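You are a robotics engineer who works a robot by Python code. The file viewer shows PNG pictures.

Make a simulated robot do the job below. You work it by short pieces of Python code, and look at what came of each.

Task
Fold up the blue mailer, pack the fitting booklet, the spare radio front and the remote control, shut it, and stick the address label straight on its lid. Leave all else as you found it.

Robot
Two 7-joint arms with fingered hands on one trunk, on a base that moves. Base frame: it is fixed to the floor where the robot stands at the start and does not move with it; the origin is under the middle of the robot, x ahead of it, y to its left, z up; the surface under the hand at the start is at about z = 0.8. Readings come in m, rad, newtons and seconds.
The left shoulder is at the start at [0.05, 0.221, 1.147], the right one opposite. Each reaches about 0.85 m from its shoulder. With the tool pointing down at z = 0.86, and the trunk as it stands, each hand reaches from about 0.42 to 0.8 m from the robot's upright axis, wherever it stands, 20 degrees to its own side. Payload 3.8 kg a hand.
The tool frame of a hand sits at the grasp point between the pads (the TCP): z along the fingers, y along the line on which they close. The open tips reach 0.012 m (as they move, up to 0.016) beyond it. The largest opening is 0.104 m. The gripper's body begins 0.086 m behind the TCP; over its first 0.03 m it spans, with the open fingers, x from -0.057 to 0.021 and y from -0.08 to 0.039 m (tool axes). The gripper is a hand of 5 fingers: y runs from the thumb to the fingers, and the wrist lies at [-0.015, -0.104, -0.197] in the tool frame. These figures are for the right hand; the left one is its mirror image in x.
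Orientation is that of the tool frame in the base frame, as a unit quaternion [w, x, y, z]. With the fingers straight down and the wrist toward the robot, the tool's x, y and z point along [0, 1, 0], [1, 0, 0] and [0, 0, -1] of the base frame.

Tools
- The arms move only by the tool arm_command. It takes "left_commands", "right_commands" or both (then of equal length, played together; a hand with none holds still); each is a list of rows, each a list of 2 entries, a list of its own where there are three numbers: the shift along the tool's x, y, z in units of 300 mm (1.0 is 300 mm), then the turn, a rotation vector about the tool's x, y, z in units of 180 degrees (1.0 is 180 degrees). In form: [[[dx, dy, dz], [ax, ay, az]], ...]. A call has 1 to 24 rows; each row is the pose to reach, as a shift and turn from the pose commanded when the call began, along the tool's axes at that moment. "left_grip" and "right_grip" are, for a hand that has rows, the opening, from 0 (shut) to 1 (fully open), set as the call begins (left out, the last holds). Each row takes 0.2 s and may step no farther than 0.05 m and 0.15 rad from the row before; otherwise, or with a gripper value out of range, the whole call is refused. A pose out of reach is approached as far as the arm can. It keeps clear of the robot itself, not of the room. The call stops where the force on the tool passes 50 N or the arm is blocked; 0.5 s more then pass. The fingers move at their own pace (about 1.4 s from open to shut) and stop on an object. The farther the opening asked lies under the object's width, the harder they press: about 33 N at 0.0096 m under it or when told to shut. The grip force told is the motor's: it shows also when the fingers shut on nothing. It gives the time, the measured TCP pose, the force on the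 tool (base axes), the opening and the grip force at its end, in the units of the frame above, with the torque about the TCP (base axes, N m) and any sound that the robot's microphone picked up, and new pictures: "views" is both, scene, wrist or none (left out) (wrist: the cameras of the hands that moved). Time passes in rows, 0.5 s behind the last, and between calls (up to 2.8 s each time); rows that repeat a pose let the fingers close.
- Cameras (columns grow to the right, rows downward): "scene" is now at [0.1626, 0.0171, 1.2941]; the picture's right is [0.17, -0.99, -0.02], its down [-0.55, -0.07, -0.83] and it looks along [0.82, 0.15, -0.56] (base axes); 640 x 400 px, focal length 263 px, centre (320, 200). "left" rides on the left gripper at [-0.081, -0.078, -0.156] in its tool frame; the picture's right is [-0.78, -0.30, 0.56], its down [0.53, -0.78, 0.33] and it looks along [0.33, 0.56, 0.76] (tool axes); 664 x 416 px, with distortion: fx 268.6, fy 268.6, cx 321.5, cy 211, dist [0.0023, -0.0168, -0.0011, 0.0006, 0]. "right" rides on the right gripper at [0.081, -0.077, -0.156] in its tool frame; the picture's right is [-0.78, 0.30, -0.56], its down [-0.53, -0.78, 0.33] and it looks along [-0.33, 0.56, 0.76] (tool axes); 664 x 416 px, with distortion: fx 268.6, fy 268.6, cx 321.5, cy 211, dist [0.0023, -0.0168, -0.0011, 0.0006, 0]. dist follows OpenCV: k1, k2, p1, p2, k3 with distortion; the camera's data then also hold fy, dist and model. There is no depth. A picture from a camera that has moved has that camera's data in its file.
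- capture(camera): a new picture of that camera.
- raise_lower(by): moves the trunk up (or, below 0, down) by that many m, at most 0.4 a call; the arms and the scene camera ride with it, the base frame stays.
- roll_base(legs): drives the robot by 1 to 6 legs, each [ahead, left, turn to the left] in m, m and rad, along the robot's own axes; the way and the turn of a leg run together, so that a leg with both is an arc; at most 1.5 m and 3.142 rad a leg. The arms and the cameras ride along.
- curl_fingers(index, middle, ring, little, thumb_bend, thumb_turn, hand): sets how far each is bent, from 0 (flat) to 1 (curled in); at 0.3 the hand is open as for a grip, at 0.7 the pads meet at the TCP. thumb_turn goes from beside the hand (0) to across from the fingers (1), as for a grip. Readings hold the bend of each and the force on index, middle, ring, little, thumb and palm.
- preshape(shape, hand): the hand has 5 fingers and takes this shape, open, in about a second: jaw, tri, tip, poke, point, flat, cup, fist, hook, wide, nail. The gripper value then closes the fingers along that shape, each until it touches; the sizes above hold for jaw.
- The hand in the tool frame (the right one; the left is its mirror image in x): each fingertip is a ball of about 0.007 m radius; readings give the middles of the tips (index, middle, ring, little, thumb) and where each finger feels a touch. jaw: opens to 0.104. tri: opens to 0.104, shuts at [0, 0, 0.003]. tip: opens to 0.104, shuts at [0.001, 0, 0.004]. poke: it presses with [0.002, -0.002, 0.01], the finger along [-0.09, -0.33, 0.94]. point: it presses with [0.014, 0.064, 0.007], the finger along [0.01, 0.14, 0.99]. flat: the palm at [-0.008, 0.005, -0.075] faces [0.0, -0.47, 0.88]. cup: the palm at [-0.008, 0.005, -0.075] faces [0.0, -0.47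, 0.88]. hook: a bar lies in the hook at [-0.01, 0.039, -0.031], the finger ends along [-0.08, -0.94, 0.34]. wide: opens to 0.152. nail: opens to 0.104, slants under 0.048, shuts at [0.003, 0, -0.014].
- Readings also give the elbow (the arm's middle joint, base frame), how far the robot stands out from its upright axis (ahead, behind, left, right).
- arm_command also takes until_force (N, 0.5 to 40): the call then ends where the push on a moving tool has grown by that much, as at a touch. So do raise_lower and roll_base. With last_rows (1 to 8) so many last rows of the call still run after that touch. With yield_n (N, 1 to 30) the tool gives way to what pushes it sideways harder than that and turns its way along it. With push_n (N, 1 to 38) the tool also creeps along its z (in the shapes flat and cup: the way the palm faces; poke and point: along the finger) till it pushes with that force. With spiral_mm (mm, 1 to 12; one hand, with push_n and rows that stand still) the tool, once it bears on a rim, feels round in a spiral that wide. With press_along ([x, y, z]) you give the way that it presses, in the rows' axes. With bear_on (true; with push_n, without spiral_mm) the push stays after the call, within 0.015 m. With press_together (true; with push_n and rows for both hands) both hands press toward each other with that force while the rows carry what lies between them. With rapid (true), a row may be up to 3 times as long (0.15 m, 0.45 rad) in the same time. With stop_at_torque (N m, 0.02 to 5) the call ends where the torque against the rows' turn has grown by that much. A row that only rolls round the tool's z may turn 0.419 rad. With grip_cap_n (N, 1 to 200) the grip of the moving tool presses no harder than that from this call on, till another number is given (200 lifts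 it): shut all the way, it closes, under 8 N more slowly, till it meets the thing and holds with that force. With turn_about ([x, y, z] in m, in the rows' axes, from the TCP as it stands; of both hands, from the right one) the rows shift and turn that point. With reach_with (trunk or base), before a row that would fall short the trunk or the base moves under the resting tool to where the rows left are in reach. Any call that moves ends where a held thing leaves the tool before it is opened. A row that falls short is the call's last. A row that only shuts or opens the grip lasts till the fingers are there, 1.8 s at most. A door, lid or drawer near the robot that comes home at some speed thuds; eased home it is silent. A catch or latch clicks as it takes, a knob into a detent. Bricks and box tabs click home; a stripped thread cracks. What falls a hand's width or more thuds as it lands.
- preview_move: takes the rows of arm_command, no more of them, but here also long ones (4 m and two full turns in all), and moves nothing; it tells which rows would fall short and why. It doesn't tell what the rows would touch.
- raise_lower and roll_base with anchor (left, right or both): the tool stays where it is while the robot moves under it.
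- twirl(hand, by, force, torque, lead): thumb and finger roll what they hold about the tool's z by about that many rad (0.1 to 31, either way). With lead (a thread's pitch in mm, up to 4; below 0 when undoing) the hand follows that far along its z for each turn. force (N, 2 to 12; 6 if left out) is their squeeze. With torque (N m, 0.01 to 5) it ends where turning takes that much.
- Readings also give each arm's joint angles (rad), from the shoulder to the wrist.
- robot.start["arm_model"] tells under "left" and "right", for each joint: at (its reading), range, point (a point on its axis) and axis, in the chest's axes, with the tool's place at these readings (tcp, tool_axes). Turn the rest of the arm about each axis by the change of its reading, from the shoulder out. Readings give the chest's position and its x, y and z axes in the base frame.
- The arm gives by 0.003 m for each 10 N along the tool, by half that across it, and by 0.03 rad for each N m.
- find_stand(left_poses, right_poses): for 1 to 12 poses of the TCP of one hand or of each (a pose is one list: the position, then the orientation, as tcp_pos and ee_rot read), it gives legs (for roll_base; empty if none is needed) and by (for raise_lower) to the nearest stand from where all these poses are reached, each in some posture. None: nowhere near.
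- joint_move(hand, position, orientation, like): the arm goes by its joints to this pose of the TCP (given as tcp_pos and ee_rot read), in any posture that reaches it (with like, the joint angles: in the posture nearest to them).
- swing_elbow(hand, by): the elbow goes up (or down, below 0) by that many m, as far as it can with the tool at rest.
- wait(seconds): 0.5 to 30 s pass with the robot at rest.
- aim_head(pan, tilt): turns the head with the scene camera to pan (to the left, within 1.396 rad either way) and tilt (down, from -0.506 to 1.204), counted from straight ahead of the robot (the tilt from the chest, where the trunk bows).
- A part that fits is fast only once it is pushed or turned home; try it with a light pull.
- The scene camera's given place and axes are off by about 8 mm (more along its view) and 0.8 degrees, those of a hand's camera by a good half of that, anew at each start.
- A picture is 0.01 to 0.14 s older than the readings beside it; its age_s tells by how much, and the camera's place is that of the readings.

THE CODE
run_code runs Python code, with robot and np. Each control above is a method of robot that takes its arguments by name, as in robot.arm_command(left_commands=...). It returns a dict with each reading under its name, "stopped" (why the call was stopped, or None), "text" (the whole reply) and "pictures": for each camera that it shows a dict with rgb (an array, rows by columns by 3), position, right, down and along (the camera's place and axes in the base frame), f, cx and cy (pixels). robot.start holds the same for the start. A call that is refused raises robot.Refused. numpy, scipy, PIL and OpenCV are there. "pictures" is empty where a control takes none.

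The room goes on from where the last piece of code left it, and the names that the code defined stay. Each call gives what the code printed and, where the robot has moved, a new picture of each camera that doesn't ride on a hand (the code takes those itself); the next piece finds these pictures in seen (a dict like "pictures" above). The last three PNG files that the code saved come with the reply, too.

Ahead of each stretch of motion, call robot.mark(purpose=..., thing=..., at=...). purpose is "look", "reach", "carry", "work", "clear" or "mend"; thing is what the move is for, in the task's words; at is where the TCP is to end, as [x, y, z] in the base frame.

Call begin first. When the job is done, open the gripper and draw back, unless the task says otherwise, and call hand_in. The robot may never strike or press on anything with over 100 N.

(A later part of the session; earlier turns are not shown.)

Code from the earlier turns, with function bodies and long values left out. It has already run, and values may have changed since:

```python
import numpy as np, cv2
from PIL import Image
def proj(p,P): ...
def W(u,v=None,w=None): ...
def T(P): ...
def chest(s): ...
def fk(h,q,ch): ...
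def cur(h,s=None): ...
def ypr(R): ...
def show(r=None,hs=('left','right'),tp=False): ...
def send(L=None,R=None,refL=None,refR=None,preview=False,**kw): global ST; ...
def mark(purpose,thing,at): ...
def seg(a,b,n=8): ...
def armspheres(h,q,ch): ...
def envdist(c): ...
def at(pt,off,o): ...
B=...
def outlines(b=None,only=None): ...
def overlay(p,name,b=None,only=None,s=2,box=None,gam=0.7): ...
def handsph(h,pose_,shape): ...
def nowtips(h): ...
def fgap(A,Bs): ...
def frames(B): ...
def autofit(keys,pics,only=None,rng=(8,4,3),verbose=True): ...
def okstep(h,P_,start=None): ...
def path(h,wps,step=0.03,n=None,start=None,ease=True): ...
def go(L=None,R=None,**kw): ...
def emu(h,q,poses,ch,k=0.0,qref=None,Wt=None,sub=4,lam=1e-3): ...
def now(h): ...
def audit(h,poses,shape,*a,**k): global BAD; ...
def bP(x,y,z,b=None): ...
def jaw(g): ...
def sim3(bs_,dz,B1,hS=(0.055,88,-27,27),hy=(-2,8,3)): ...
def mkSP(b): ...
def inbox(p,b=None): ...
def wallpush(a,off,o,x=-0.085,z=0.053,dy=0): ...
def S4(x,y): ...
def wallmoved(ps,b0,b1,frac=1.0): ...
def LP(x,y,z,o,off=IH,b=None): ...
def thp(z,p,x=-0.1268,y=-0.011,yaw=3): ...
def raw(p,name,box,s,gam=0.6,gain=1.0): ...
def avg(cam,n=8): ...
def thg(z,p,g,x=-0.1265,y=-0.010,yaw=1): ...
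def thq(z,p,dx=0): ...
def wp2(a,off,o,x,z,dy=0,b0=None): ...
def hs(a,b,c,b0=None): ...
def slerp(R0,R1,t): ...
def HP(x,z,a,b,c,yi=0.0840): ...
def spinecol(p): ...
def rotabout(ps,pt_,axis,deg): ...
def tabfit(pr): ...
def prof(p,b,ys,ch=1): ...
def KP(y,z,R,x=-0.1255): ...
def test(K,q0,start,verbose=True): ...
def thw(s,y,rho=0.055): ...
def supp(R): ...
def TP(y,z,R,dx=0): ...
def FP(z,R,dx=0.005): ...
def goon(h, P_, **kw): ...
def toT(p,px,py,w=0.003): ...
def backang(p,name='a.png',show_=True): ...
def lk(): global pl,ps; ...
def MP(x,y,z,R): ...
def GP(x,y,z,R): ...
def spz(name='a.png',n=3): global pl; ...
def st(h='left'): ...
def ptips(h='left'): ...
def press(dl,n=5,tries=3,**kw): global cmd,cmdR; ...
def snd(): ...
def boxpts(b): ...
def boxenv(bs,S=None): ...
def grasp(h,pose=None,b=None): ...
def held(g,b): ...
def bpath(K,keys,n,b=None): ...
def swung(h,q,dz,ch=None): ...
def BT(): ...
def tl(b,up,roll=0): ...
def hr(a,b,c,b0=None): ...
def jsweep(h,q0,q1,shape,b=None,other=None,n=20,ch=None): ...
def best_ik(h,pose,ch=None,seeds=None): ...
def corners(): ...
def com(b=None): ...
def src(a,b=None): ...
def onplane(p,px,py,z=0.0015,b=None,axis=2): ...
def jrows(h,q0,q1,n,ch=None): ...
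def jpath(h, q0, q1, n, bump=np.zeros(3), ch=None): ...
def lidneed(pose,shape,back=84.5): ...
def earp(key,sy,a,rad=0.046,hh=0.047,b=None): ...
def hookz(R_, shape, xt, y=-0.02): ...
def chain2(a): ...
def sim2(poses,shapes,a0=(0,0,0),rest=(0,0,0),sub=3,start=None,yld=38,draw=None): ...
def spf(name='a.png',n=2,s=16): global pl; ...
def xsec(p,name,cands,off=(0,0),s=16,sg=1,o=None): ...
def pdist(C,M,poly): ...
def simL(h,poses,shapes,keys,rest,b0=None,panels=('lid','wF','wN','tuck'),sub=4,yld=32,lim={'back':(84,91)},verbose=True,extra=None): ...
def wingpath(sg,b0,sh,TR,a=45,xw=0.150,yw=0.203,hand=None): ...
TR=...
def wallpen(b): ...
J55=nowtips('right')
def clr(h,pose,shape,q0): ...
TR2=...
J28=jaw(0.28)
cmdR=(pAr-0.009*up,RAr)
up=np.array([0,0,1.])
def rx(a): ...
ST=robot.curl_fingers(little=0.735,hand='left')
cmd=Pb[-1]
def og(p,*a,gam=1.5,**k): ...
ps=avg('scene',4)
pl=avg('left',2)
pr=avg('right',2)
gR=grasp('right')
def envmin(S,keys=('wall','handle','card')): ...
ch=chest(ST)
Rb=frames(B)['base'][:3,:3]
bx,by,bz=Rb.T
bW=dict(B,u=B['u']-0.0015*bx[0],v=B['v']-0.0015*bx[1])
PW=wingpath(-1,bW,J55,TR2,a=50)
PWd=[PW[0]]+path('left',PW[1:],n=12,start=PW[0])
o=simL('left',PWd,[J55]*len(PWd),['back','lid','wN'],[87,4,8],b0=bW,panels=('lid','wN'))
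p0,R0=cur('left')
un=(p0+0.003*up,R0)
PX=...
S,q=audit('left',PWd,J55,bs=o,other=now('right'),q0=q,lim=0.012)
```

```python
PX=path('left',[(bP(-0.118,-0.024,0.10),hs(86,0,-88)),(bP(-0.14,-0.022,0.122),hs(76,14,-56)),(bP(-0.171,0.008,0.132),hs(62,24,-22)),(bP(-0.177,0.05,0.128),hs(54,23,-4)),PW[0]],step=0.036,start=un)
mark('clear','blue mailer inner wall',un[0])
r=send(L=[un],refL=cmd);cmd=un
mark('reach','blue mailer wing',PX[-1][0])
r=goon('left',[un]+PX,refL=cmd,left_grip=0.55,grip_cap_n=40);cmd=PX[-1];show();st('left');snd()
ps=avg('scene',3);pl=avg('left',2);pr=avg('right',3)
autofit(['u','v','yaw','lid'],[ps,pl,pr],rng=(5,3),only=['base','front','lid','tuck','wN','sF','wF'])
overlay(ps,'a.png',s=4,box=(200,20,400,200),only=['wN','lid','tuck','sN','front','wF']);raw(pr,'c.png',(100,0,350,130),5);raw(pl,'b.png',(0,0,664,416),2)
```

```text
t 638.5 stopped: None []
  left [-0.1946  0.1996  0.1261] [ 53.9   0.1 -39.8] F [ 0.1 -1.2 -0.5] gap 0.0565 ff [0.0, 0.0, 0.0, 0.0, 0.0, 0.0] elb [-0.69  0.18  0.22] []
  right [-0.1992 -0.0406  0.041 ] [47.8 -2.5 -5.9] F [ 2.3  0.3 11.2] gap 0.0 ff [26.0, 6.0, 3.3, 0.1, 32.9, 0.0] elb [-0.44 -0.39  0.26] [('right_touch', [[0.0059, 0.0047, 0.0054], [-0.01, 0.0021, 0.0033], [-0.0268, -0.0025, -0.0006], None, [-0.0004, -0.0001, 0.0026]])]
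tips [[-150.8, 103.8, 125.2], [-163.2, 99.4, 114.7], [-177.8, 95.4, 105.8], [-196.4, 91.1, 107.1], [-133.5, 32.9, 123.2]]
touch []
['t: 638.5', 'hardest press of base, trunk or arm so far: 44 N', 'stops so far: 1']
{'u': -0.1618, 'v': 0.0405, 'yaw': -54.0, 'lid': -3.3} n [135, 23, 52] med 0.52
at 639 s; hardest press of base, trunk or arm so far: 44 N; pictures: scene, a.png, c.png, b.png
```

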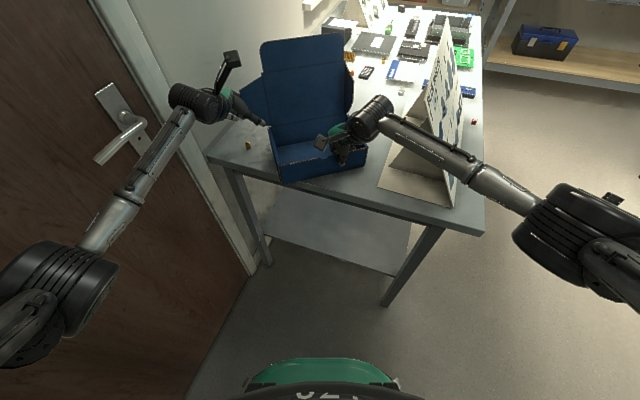

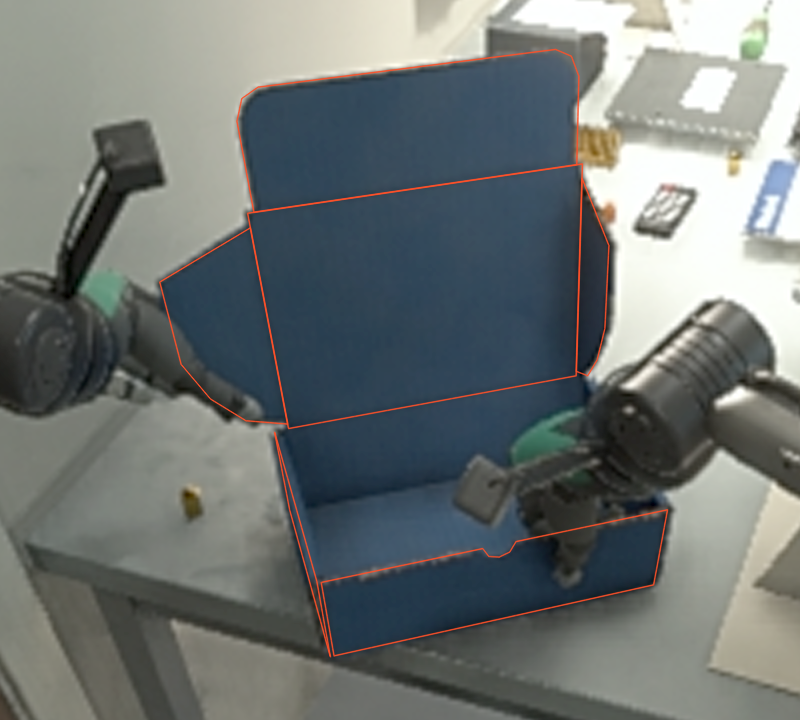

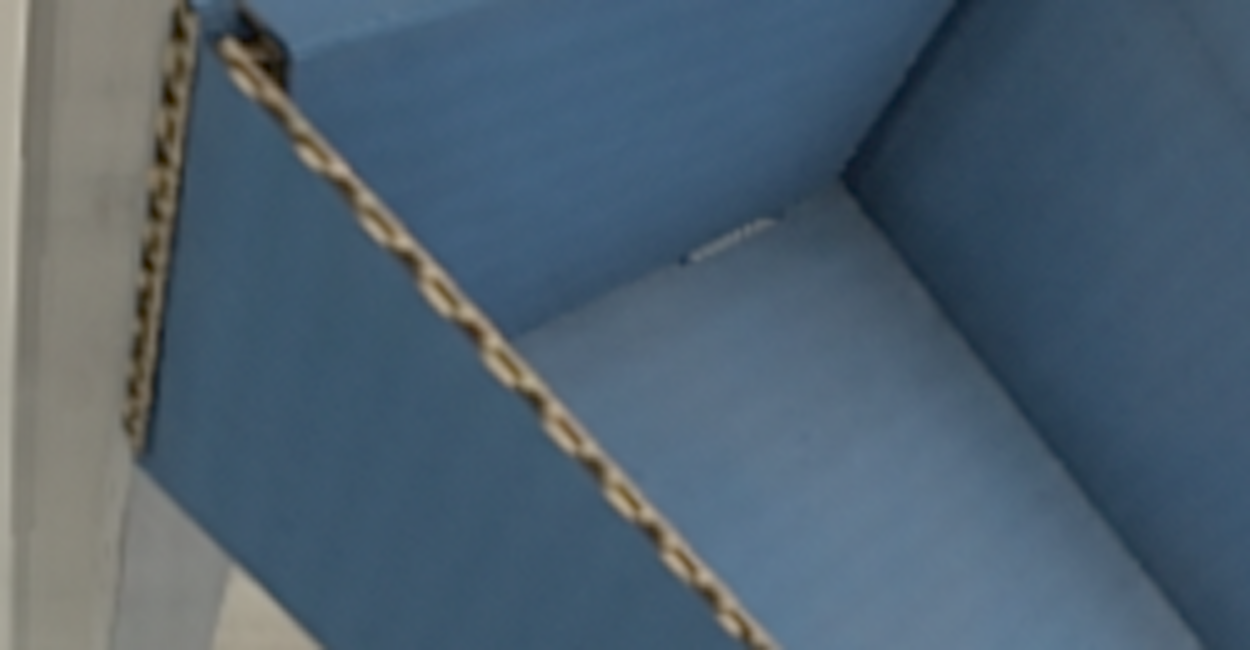

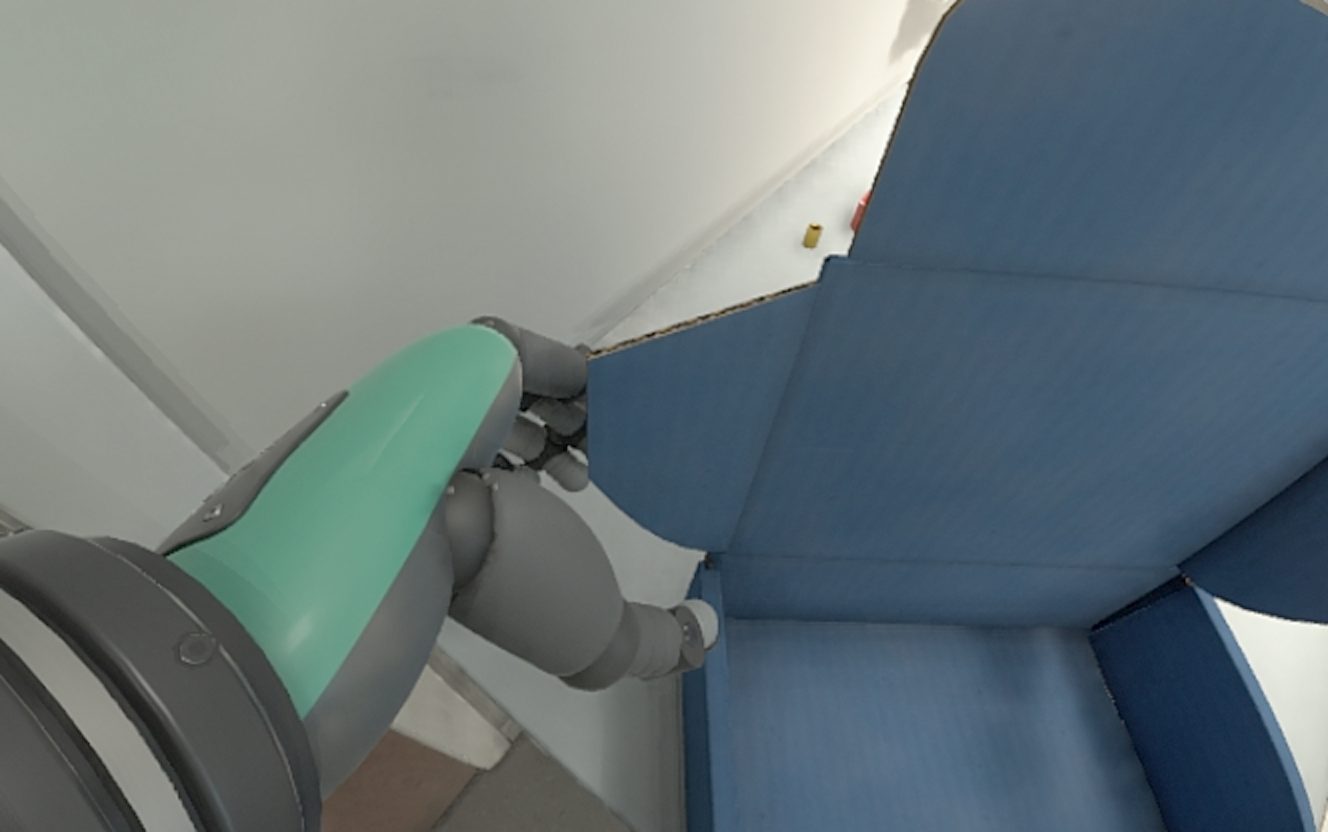

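```python
pl=avg('left',12);pr=avg('right',12)
raw(pl,'b.png',(520,280,664,416),7,gam=0.5);raw(pr,'c.png',(200,25,290,85),14,gam=0.6);raw(pl,'a.png',(320,260,420,416),6,gam=0.6)
```

```text
at 639 s; hardest press of base, trunk or arm so far: 44 N; pictures: b.png, c.png, a.png
```

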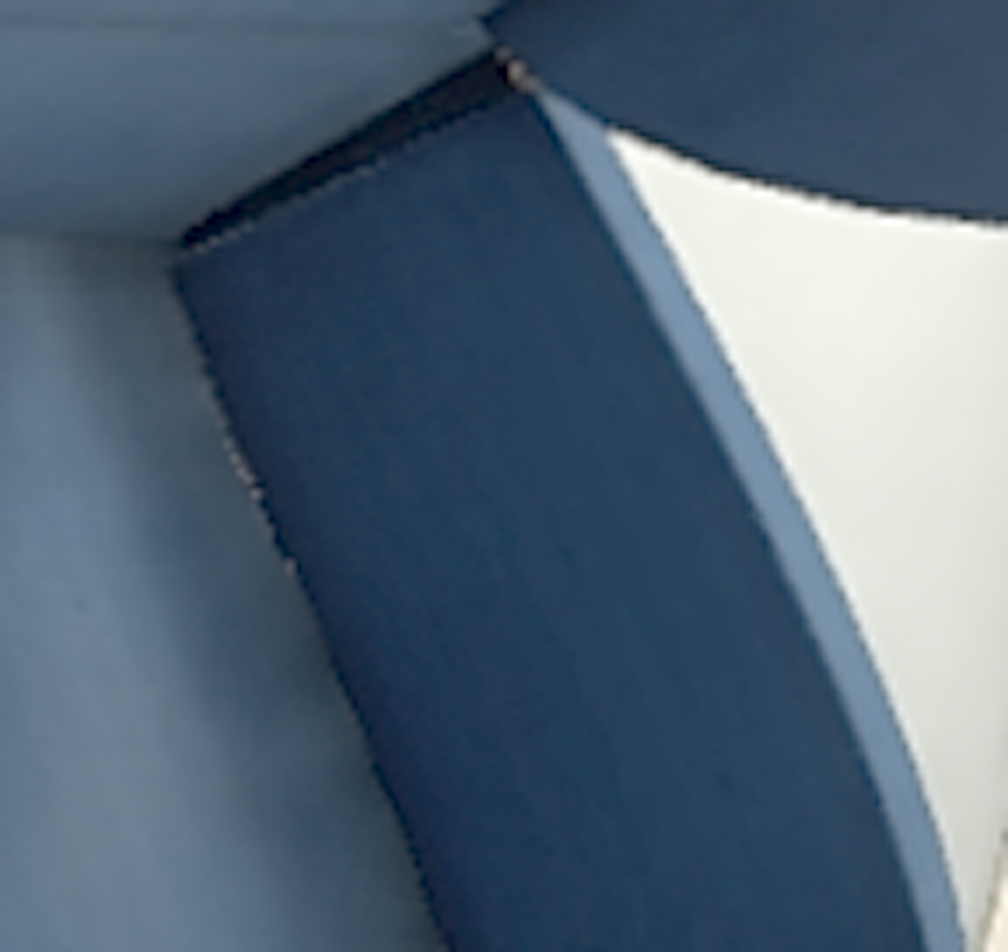

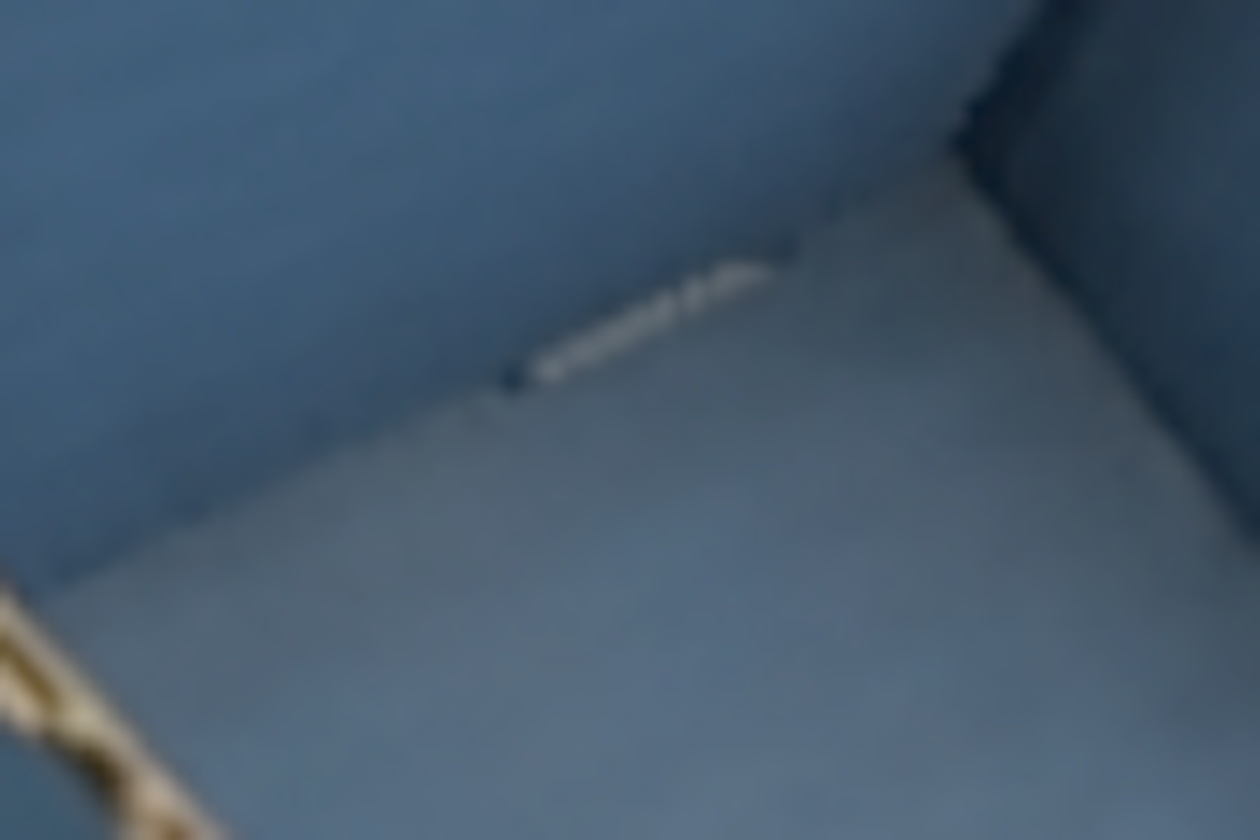

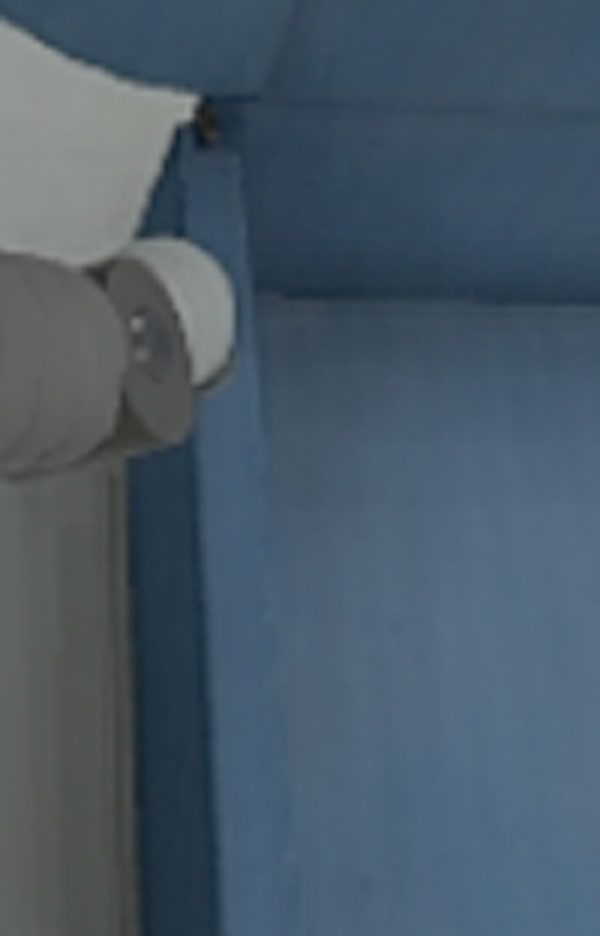

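```python
J55=nowtips('left');print(J55.round(4).tolist())
bW=dict(B,u=B['u']-0.002*bx[0],v=B['v']-0.002*bx[1])
PW=wingpath(-1,bW,J55,TR2,a=50);PWd=path('left',PW[1:],n=12)
S,q=audit('left',PWd,J55,bs=o[1:],other=now('right'),lim=0.012);assert not BAD
mark('work','blue mailer wing',PWd[-1][0])
r=go(L=PWd);cmd=PWd[-1];show();st('left');snd()
B.update(back=85,lid=-12,wN=133);ps=avg('scene',2);pl=avg('left',2);pr=avg('right',2)
autofit(['lid'],[ps,pr],rng=(14,8,3),only=['lid','tuck','wF'])
overlay(ps,'a.png',s=4,box=(200,20,400,200),only=['wN','lid','tuck','sN','front','wF']);overlay(pl,'b.png',s=2,only=['wN','lid','tuck','sN','front','wF']);overlay(pr,'c.png',s=2,only=['wN','lid','tuck','sN','front','wF'])
```

```text
[[0.0061, 0.0358, 0.0044], [-0.0107, 0.0354, 0.004], [-0.028, 0.0361, 0.0012], [-0.0418, 0.0378, -0.012], [0.0007, -0.037, 0.0023]]
left err 0.000 {'wN': (-0.001, 'f0tip', 5), 'other': (0.025, 'wrist', 'cam', 11)} min|j6| 0.96 limit j2 0.62 q [ 0.75  0.22 -0.62  1.4  -0.08 -1.1   1.65]
t 641.4 stopped: None []
  left [-0.1801  0.1185  0.132 ] [ 62.    5.2 -39.7] F [-2.6  1.4 -0.8] gap 0.0563 ff [2.6, 0.0, 0.0, 0.0, 0.0, 0.1] elb [-0.67  0.13  0.2 ] [('left_touch', [[-0.0101, 0.0364, 0.0113], None, None, None, None])]
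  right [-0.1958 -0.0405  0.0405] [47.6 -2.5 -6. ] F [ 4.6  0.4 10.4] gap 0.0 ff [29.7, 3.7, 1.8, 0.0, 31.5, 0.0] elb [-0.44 -0.39  0.26] [('right_touch', [[0.0072, 0.0053, 0.0049], [-0.0092, 0.0004, 0.0032], [-0.0262, -0.004, 0.0002], None, [-0.0016, 0.0001, 0.0027]])]
tips [[-84.5, 64.0, 134.2], [-96.5, 59.7, 123.1], [-110.3, 53.5, 114.2], [-127.7, 45.5, 115.6], [-54.2, -0.1, 126.6]]
touch [[-78.7, 70.2, 130.8], None, None, None, None]
['t: 641.4', 'hardest press of base, trunk or arm so far: 44 N', 'stops so far: 1']
{'lid': -7.1} n [17] med 0.37
at 641 s; hardest press of base, trunk or arm so far: 44 N; pictures: scene, a.png, b.png, c.png
```

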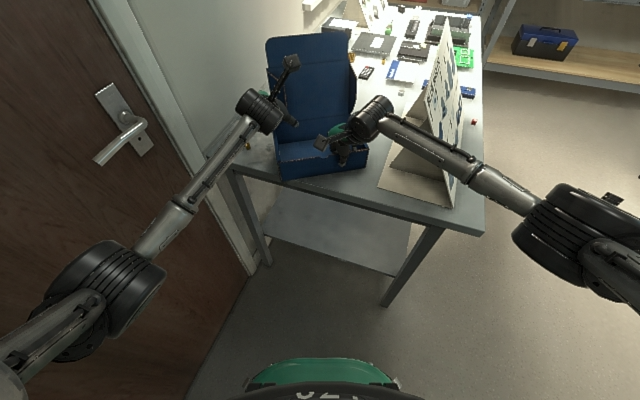

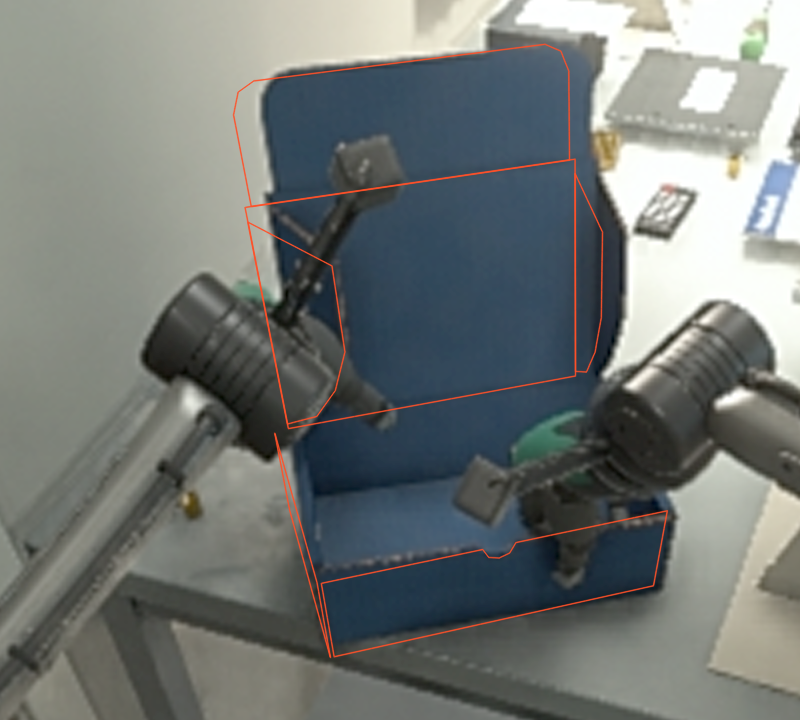

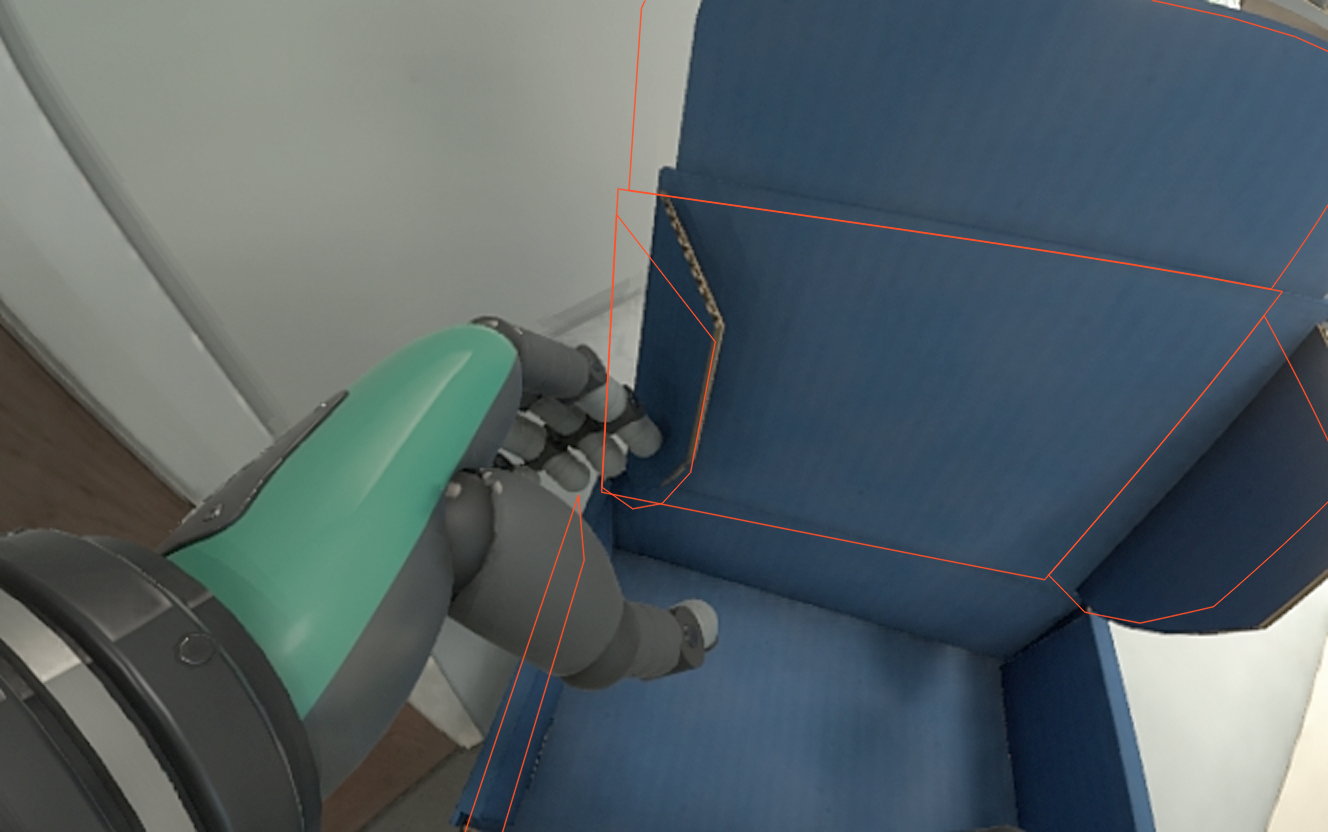

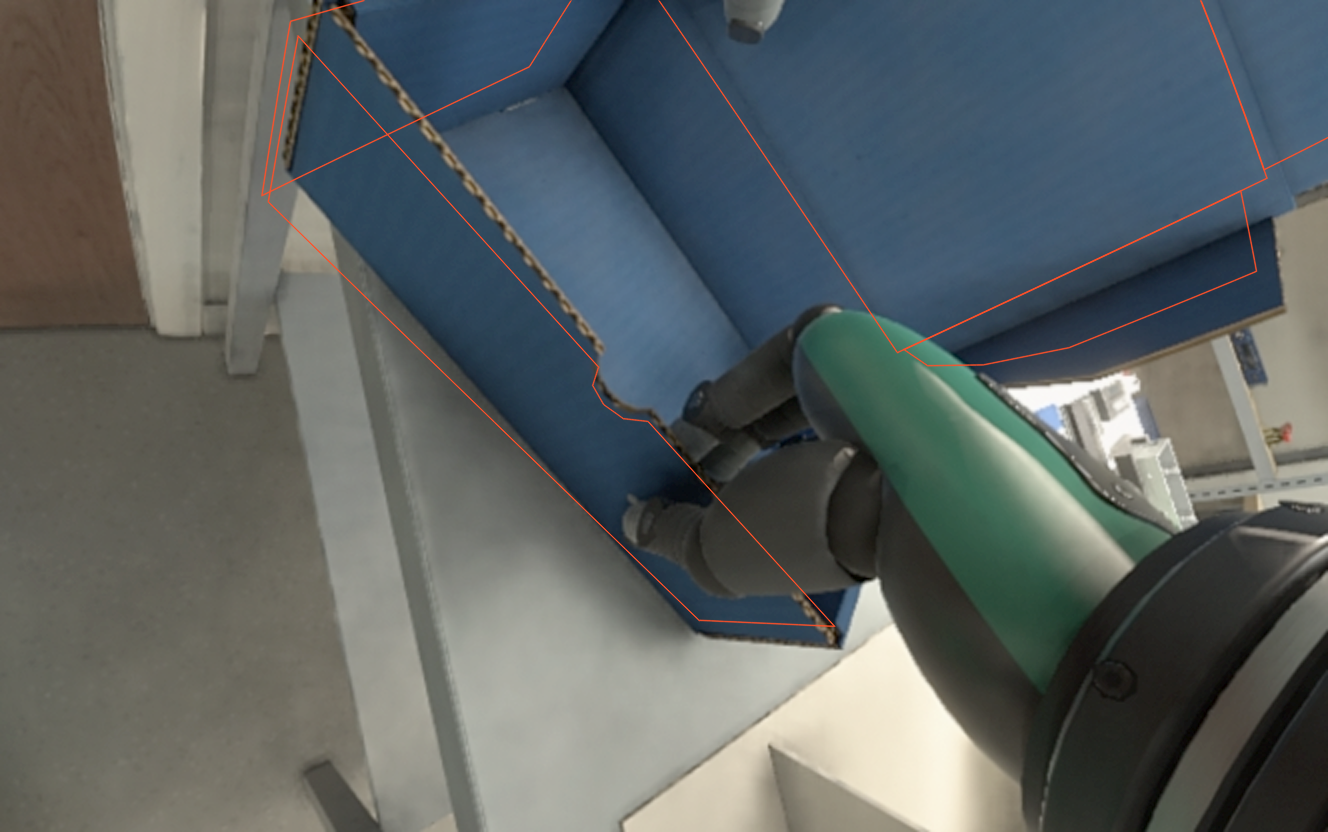

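```python
ps=avg('scene',4);pl=avg('left',4);pr=avg('right',4)
B.update(yaw=-58,u=-0.157,v=0.037,lid=-4,wN=118,wF=90)
autofit(['u','v','yaw','lid','ty','tx','w'],[ps,pl,pr],rng=(14,8,5,3),only=['base','front','lid','tuck','wF','sF'])
overlay(ps,'a.png',s=4,box=(200,20,400,200),only=['wN','lid','tuck','sN','front','wF']);overlay(pl,'b.png',s=2,only=['wN','lid','tuck','sN','front','wF','sF']);overlay(pr,'c.png',s=2,only=['wN','lid','tuck','sN','front','wF']);st('left');st('right')
```

```text
{'u': -0.1555, 'v': 0.0381, 'yaw': -59.2, 'lid': -6.3, 'ty': -0.8, 'tx': -0.9, 'w': -0.0006} n [121, 21, 61] med 0.28
tips [[-92.5, 52.4, 136.5], [-104.3, 47.0, 125.6], [-117.6, 39.5, 117.0], [-134.2, 30.1, 118.8], [-56.7, -8.7, 128.4]]
touch [[-87.3, 59.1, 133.0], None, None, None, None]
tips [[40.1, -68.4, 34.3], [57.3, -67.2, 36.6], [72.8, -65.7, 41.6], [86.0, -58.5, 54.5], [49.1, -79.6, 36.5]]
touch [[39.7, -71.8, 33.2], [56.6, -71.7, 36.5], [73.7, -71.0, 41.1], None, [49.3, -74.2, 36.4]]
at 641 s; hardest press of base, trunk or arm so far: 44 N; pictures: a.png, b.png, c.png
```

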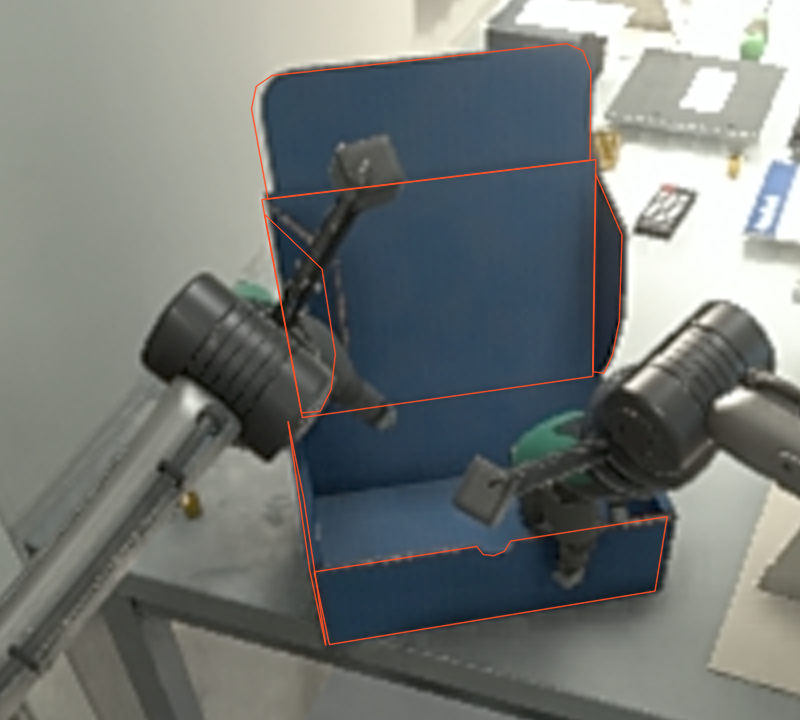

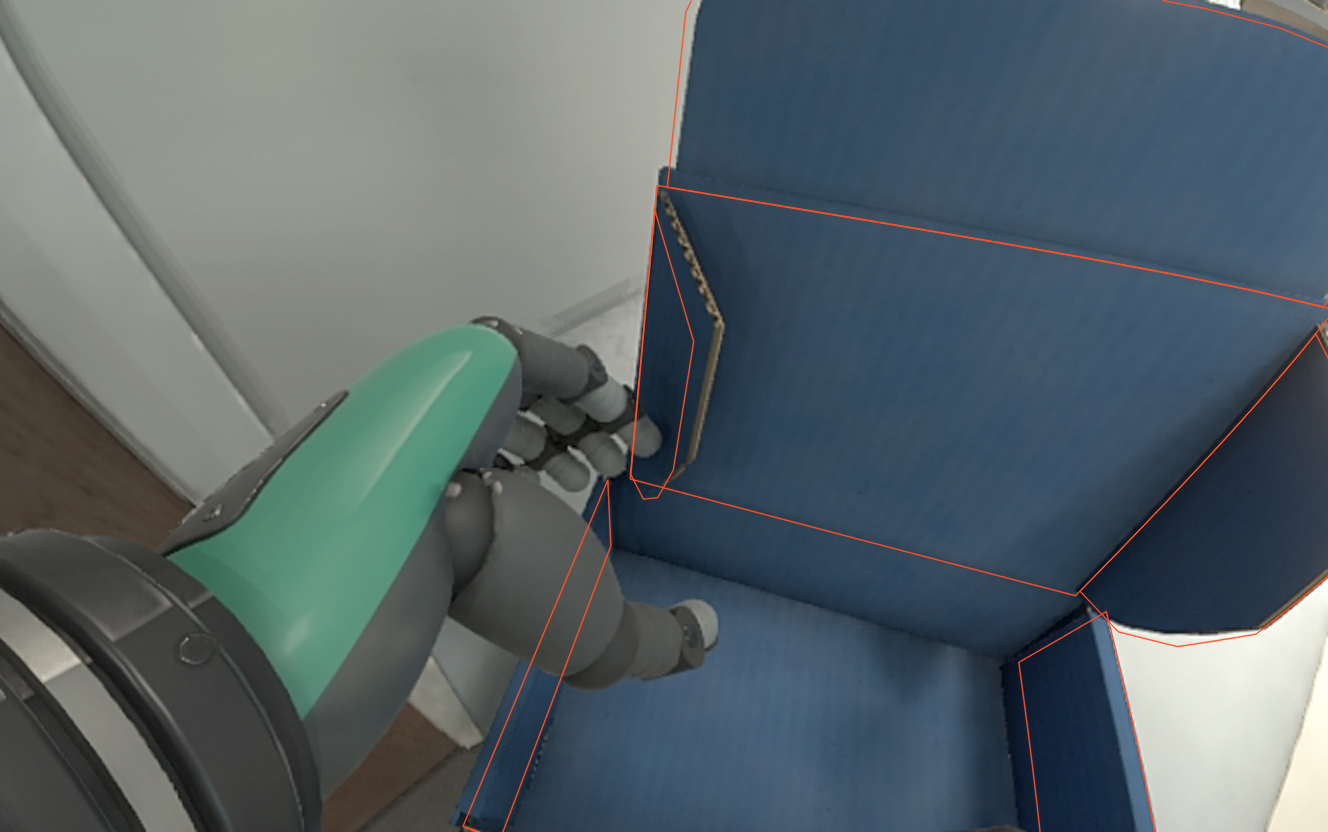

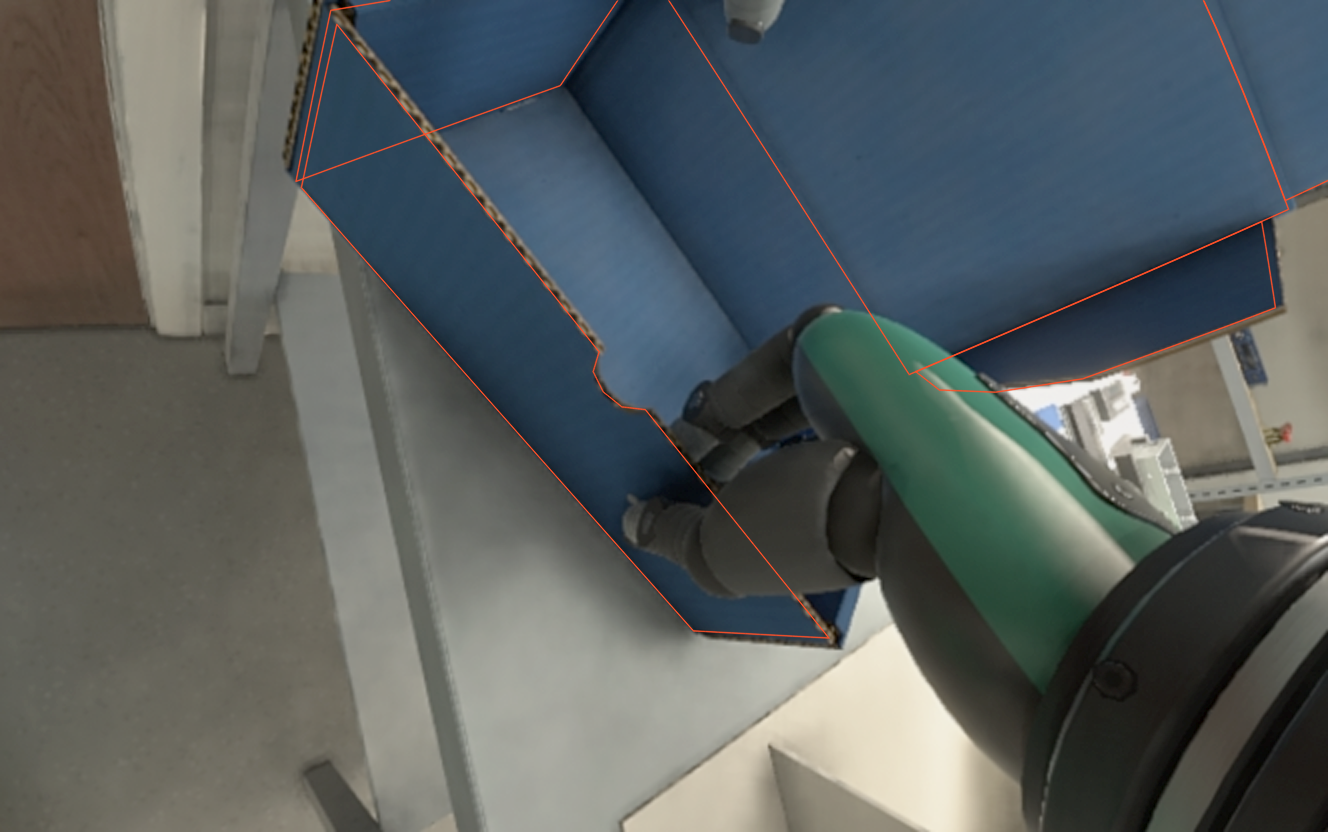

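```python
B.update(tx=0,ty=0,w=0,wN=128,wF=91);Rb=frames(B)['base'][:3,:3];bx,by,bz=Rb.T
print([l for l in ST['text'].split('\n') if l.startswith(('robot','stands','trunk','head'))])
gR=grasp('right');gLw=grasp('left');print(gR[0],ypr(gR[1]),gLw[0])
J75=jaw(0.75);print(J75.round(4))
def pushpose(b,x=-0.1295,a=60,z=0.034):
    R=hs(a,3,0,b);return at(bP(x,0.013,z,b),(J75[0]+J75[4])/2*[-1,1,1],R)
p,R=pushpose(B);print([(inbox(p+R@(t*[-1,1,1]))*1000).round(1).tolist() for t in J75])
bN=dict(B,u=-0.19,v=0.09,yaw=-27,wN=98,lid=-2)
n=12
bs=[dict(B,wN=105)]*2+bpath([[B['u'],B['v'],B['yaw']],[-0.172,0.066,-43],[bN['u'],bN['v'],bN['yaw']]],['u','v','yaw'],n,dict(B,wN=98,lid=-2))
PR=[held((gR[0]-[0,0,0.001],gR[1]),b) for b in bs]
loc=path('left',[(bP(-0.125,0.008,0.13),hs(52,28,-4)),(bP(-0.155,0.008,0.10),hs(56,16,-2)),pushpose(B,x=-0.145,z=0.05)],n=n+2)
PL=[held(grasp('left',p),b) for p,b in zip(loc,bs)]
print(okstep('left',PL),okstep('right',PR))
SR,qR=audit('right',PR,nowtips('right'),bs=bs,skip=('front',),other={i:handsph('left',p,J75) for i,p in enumerate(PL)})
SL,qL=audit('left',PL,J75,bs=bs,other={i:handsph('right',p,J28) for i,p in enumerate(PR)});boxenv(bs)
print([np.round(s[0],2) for s in SL+SR if s[2]=='elbow'])
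```

```text
['trunk travel left (down, up): [-0.287, 0.169]', 'robot x, y, heading: [-0.0917, 0.2369, -0.193]', 'stands out: [0.728, 0.352, 0.347, 0.376]', 'head pan, tilt: [0.0, 0.85]']
[ 0.04681894 -0.07482267  0.039     ] [106.8  -2.5  -6. ] [-0.08170016  0.02008134  0.1305    ]
[[ 0.006   0.0461  0.0032]
 [-0.011   0.0461  0.004 ]
 [-0.0278  0.0469  0.    ]
 [-0.0428  0.0452 -0.0172]
 [ 0.     -0.0471  0.0023]]
[[-129.1, 59.7, 35.1], [-143.4, 59.0, 25.9], [-159.9, 58.8, 21.0], [-181.4, 56.1, 28.4], [-129.9, -33.7, 32.9]]
True True
right err 0.000 {'card': (0.041, 'wrist', 3)} min|j6| 0.90 limit j2 0.53 q [ 1.17  0.12 -1.07  0.72  1.22 -0.92 -0.68]
left err 0.000 {'wN': (0.002, 'f0tip', 0), 'other': (0.036, 'wrist', 'cam', 0)} min|j6| 1.08 limit j2 0.66 q [ 0.42  0.52 -0.55  1.76  0.04 -1.21  1.62]
box {'rib': (0.065, 1), 'post': (0.034, 7), 'wall': (0.119, 13), 'handle': (0.155, 13), 'card': (0.181, 0)}
[array([-0.78,  0.18,  0.17]), array([-0.44, -0.32,  0.29])]
at 641 s; hardest press of base, trunk or arm so far: 44 N; pictures: none, as the robot has not moved
```

```python
ST=robot.wait(seconds=3.0)
mark('carry','blue mailer',PR[-1][0])
r=send(L=PL,R=PR,refL=cmd,refR=cmdR,left_grip=0.75);cmd=PL[-1];cmdR=PR[-1];show();snd()
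B.update(bN);ps=avg('scene',3);pl=avg('left',2);pr=avg('right',2)
autofit(['u','v','yaw','lid'],[ps,pl,pr],rng=(14,8,5,3),only=['base','front','lid','tuck','wF','sF'])
overlay(ps,'a.png',s=4,box=(170,20,400,200),only=['wN','lid','tuck','sN','front','wF']);overlay(pl,'b.png',s=2,only=['wN','lid','tuck','sN','front','wF','sF']);overlay(pr,'c.png',s=2,only=['wN','lid','tuck','sN','front','wF']);st('left');st('right')
```

```text
t 648.3 stopped: None []
  left [-0.3165  0.1686  0.0524] [ 66.    0.  -29.9] F [1.  0.6 0.3] gap 0.0774 ff [0.0, 0.0, 0.0, 0.0, 0.1, 0.0] elb [-0.78  0.18  0.18] []
  right [-0.1821  0.0017  0.0405] [79.7 -2.2 -6.1] F [ 0.2 -0.3  1.5] gap 0.0 ff [23.2, 4.5, 3.0, 0.0, 31.1, 0.0] elb [-0.44 -0.32  0.29] [('right_touch', [[0.0074, 0.0047, 0.0039], [-0.0085, 0.0007, 0.0037], [-0.0271, -0.0025, 0.001], None, [-0.0012, 0.0007, 0.0028]])]
['t: 648.3', 'hardest press of base, trunk or arm so far: 44 N', 'stops so far: 1']
{'u': -0.1992, 'v': 0.0895, 'yaw': -20.4, 'lid': 0.3} n [106, 28, 51] med 0.39
tips [[-127.2, 78.3, 51.0], [-142.6, 79.8, 41.9], [-159.0, 79.7, 36.2], [-177.6, 82.0, 41.5], [-139.4, -13.9, 48.2]]
touch []
tips [[40.0, -69.3, 34.3], [55.5, -69.3, 35.7], [73.4, -69.0, 40.9], [86.3, -64.9, 55.4], [48.1, -82.2, 36.0]]
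touch [[39.0, -73.1, 34.2], [55.2, -74.3, 36.2], [73.7, -74.2, 41.0], None, [48.0, -75.5, 36.3]]
at 648 s; hardest press of base, trunk or arm so far: 44 N; pictures: scene, a.png, b.png, c.png
```

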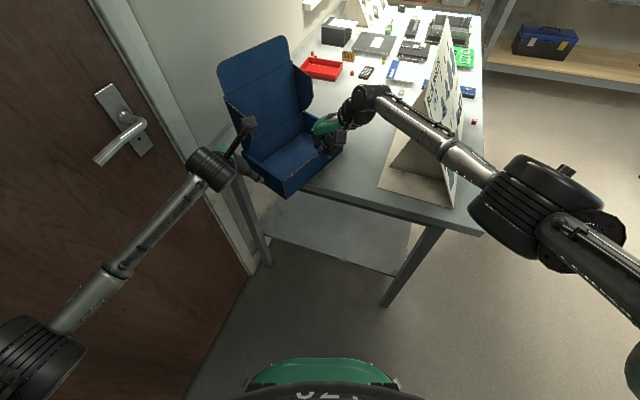

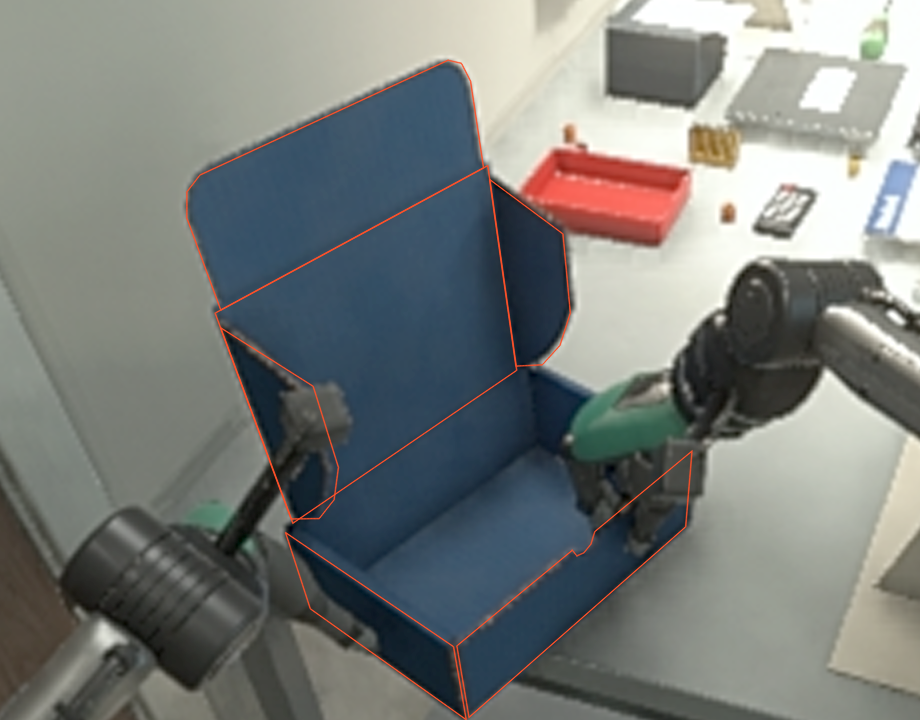

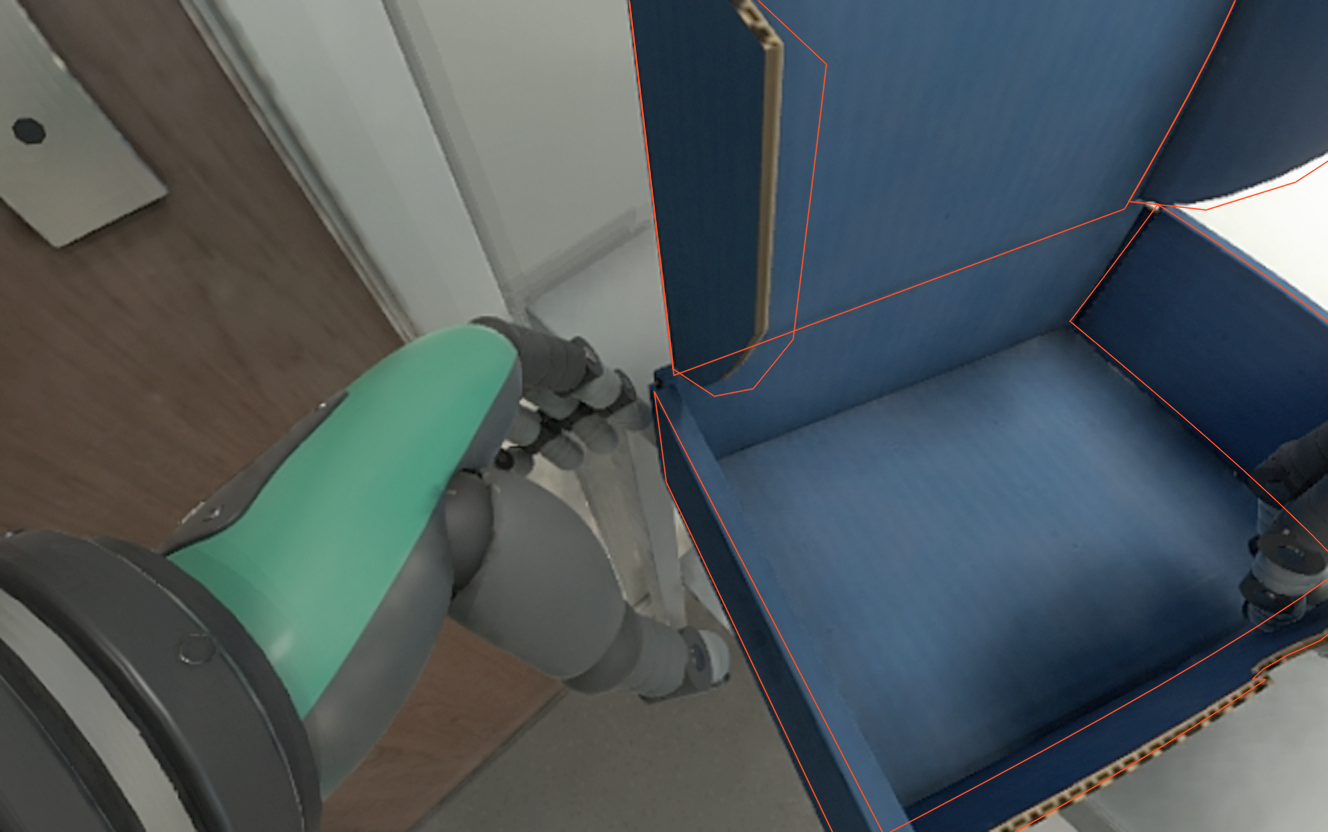

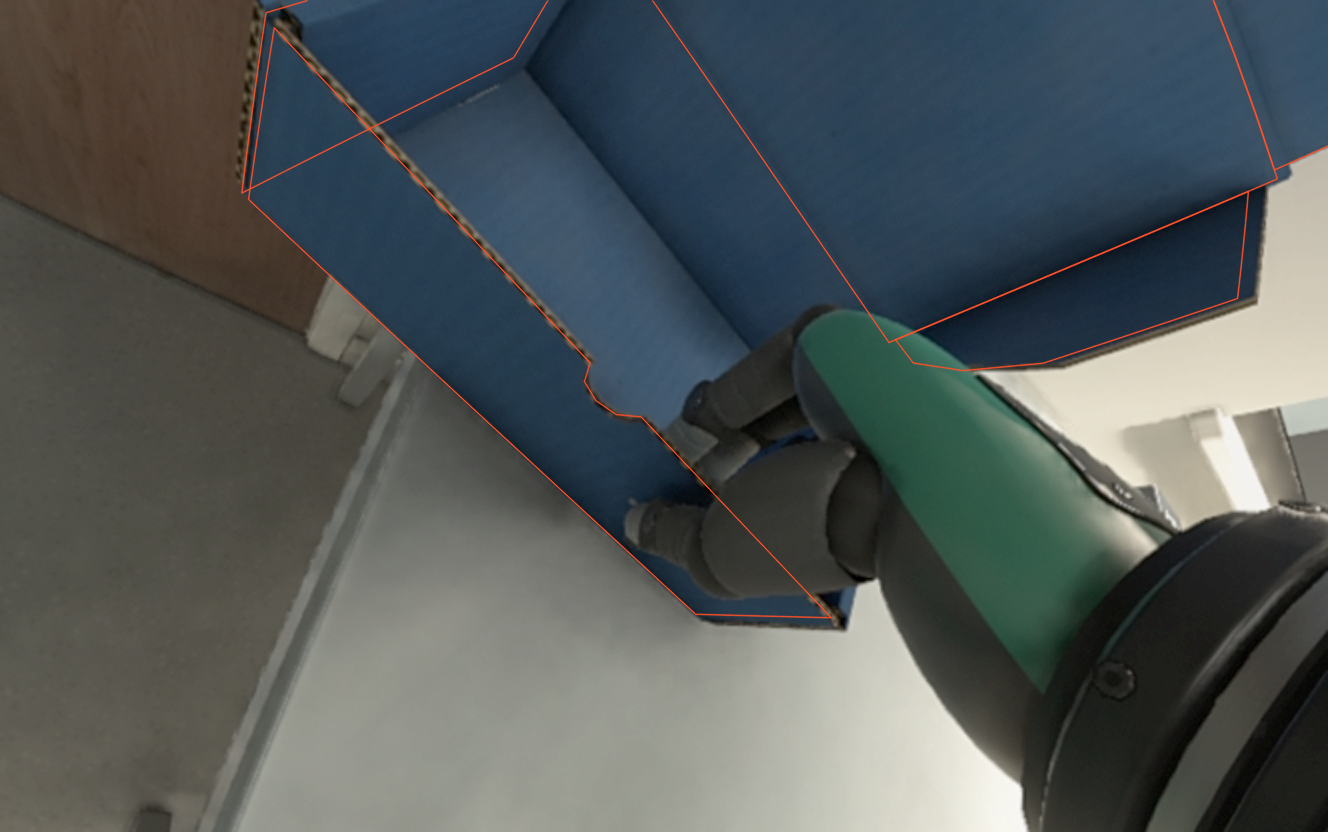

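```python
ps=avg('scene',10);pl=avg('left',6);pr=avg('right',6)
def multi(p,name,box,s,key,vals,gam=0.55,extra=('lid',)):
    im=cv2.resize(p['rgb'][box[1]:box[3],box[0]:box[2]].astype(float)/255,None,fx=s,fy=s,interpolation=cv2.INTER_CUBIC);im=(np.clip(im,0,1)**gam*255).astype(np.uint8).copy()
    def dr(b,ks,col):
        for k,o_ in outlines(b,ks).items():
            pts=np.concatenate([seg(o_[i],o_[i+1],10) for i in range(len(o_)-1)]);uv=(proj(p,np.array([W(q) for q in pts]))-box[:2]+0.5)*s-0.5
            cv2.polylines(im,[(uv*16).round().astype(np.int32)],False,col,1,cv2.LINE_AA,4)
    dr(B,list(extra),(255,0,255))
    for v_,col in zip(vals,[(255,60,40),(60,255,60),(255,255,0)]): dr(dict(B,**{key:v_}),['wN' if key=='wN' else 'wF' if key=='wF' else key],col)
    Image.fromarray(im).save(name)
multi(pl,'a.png',(300,0,440,230),5,'wN',(85,90,95),extra=('lid','s2N'))
multi(ps,'b.png',(280,50,330,125),14,'wF',(85,90,95),extra=('lid','s2F'))
multi(pr,'c.png',(430,60,664,210),5,'wF',(85,90,95))
```

```text
at 648 s; hardest press of base, trunk or arm so far: 44 N; pictures: a.png, b.png, c.png
```

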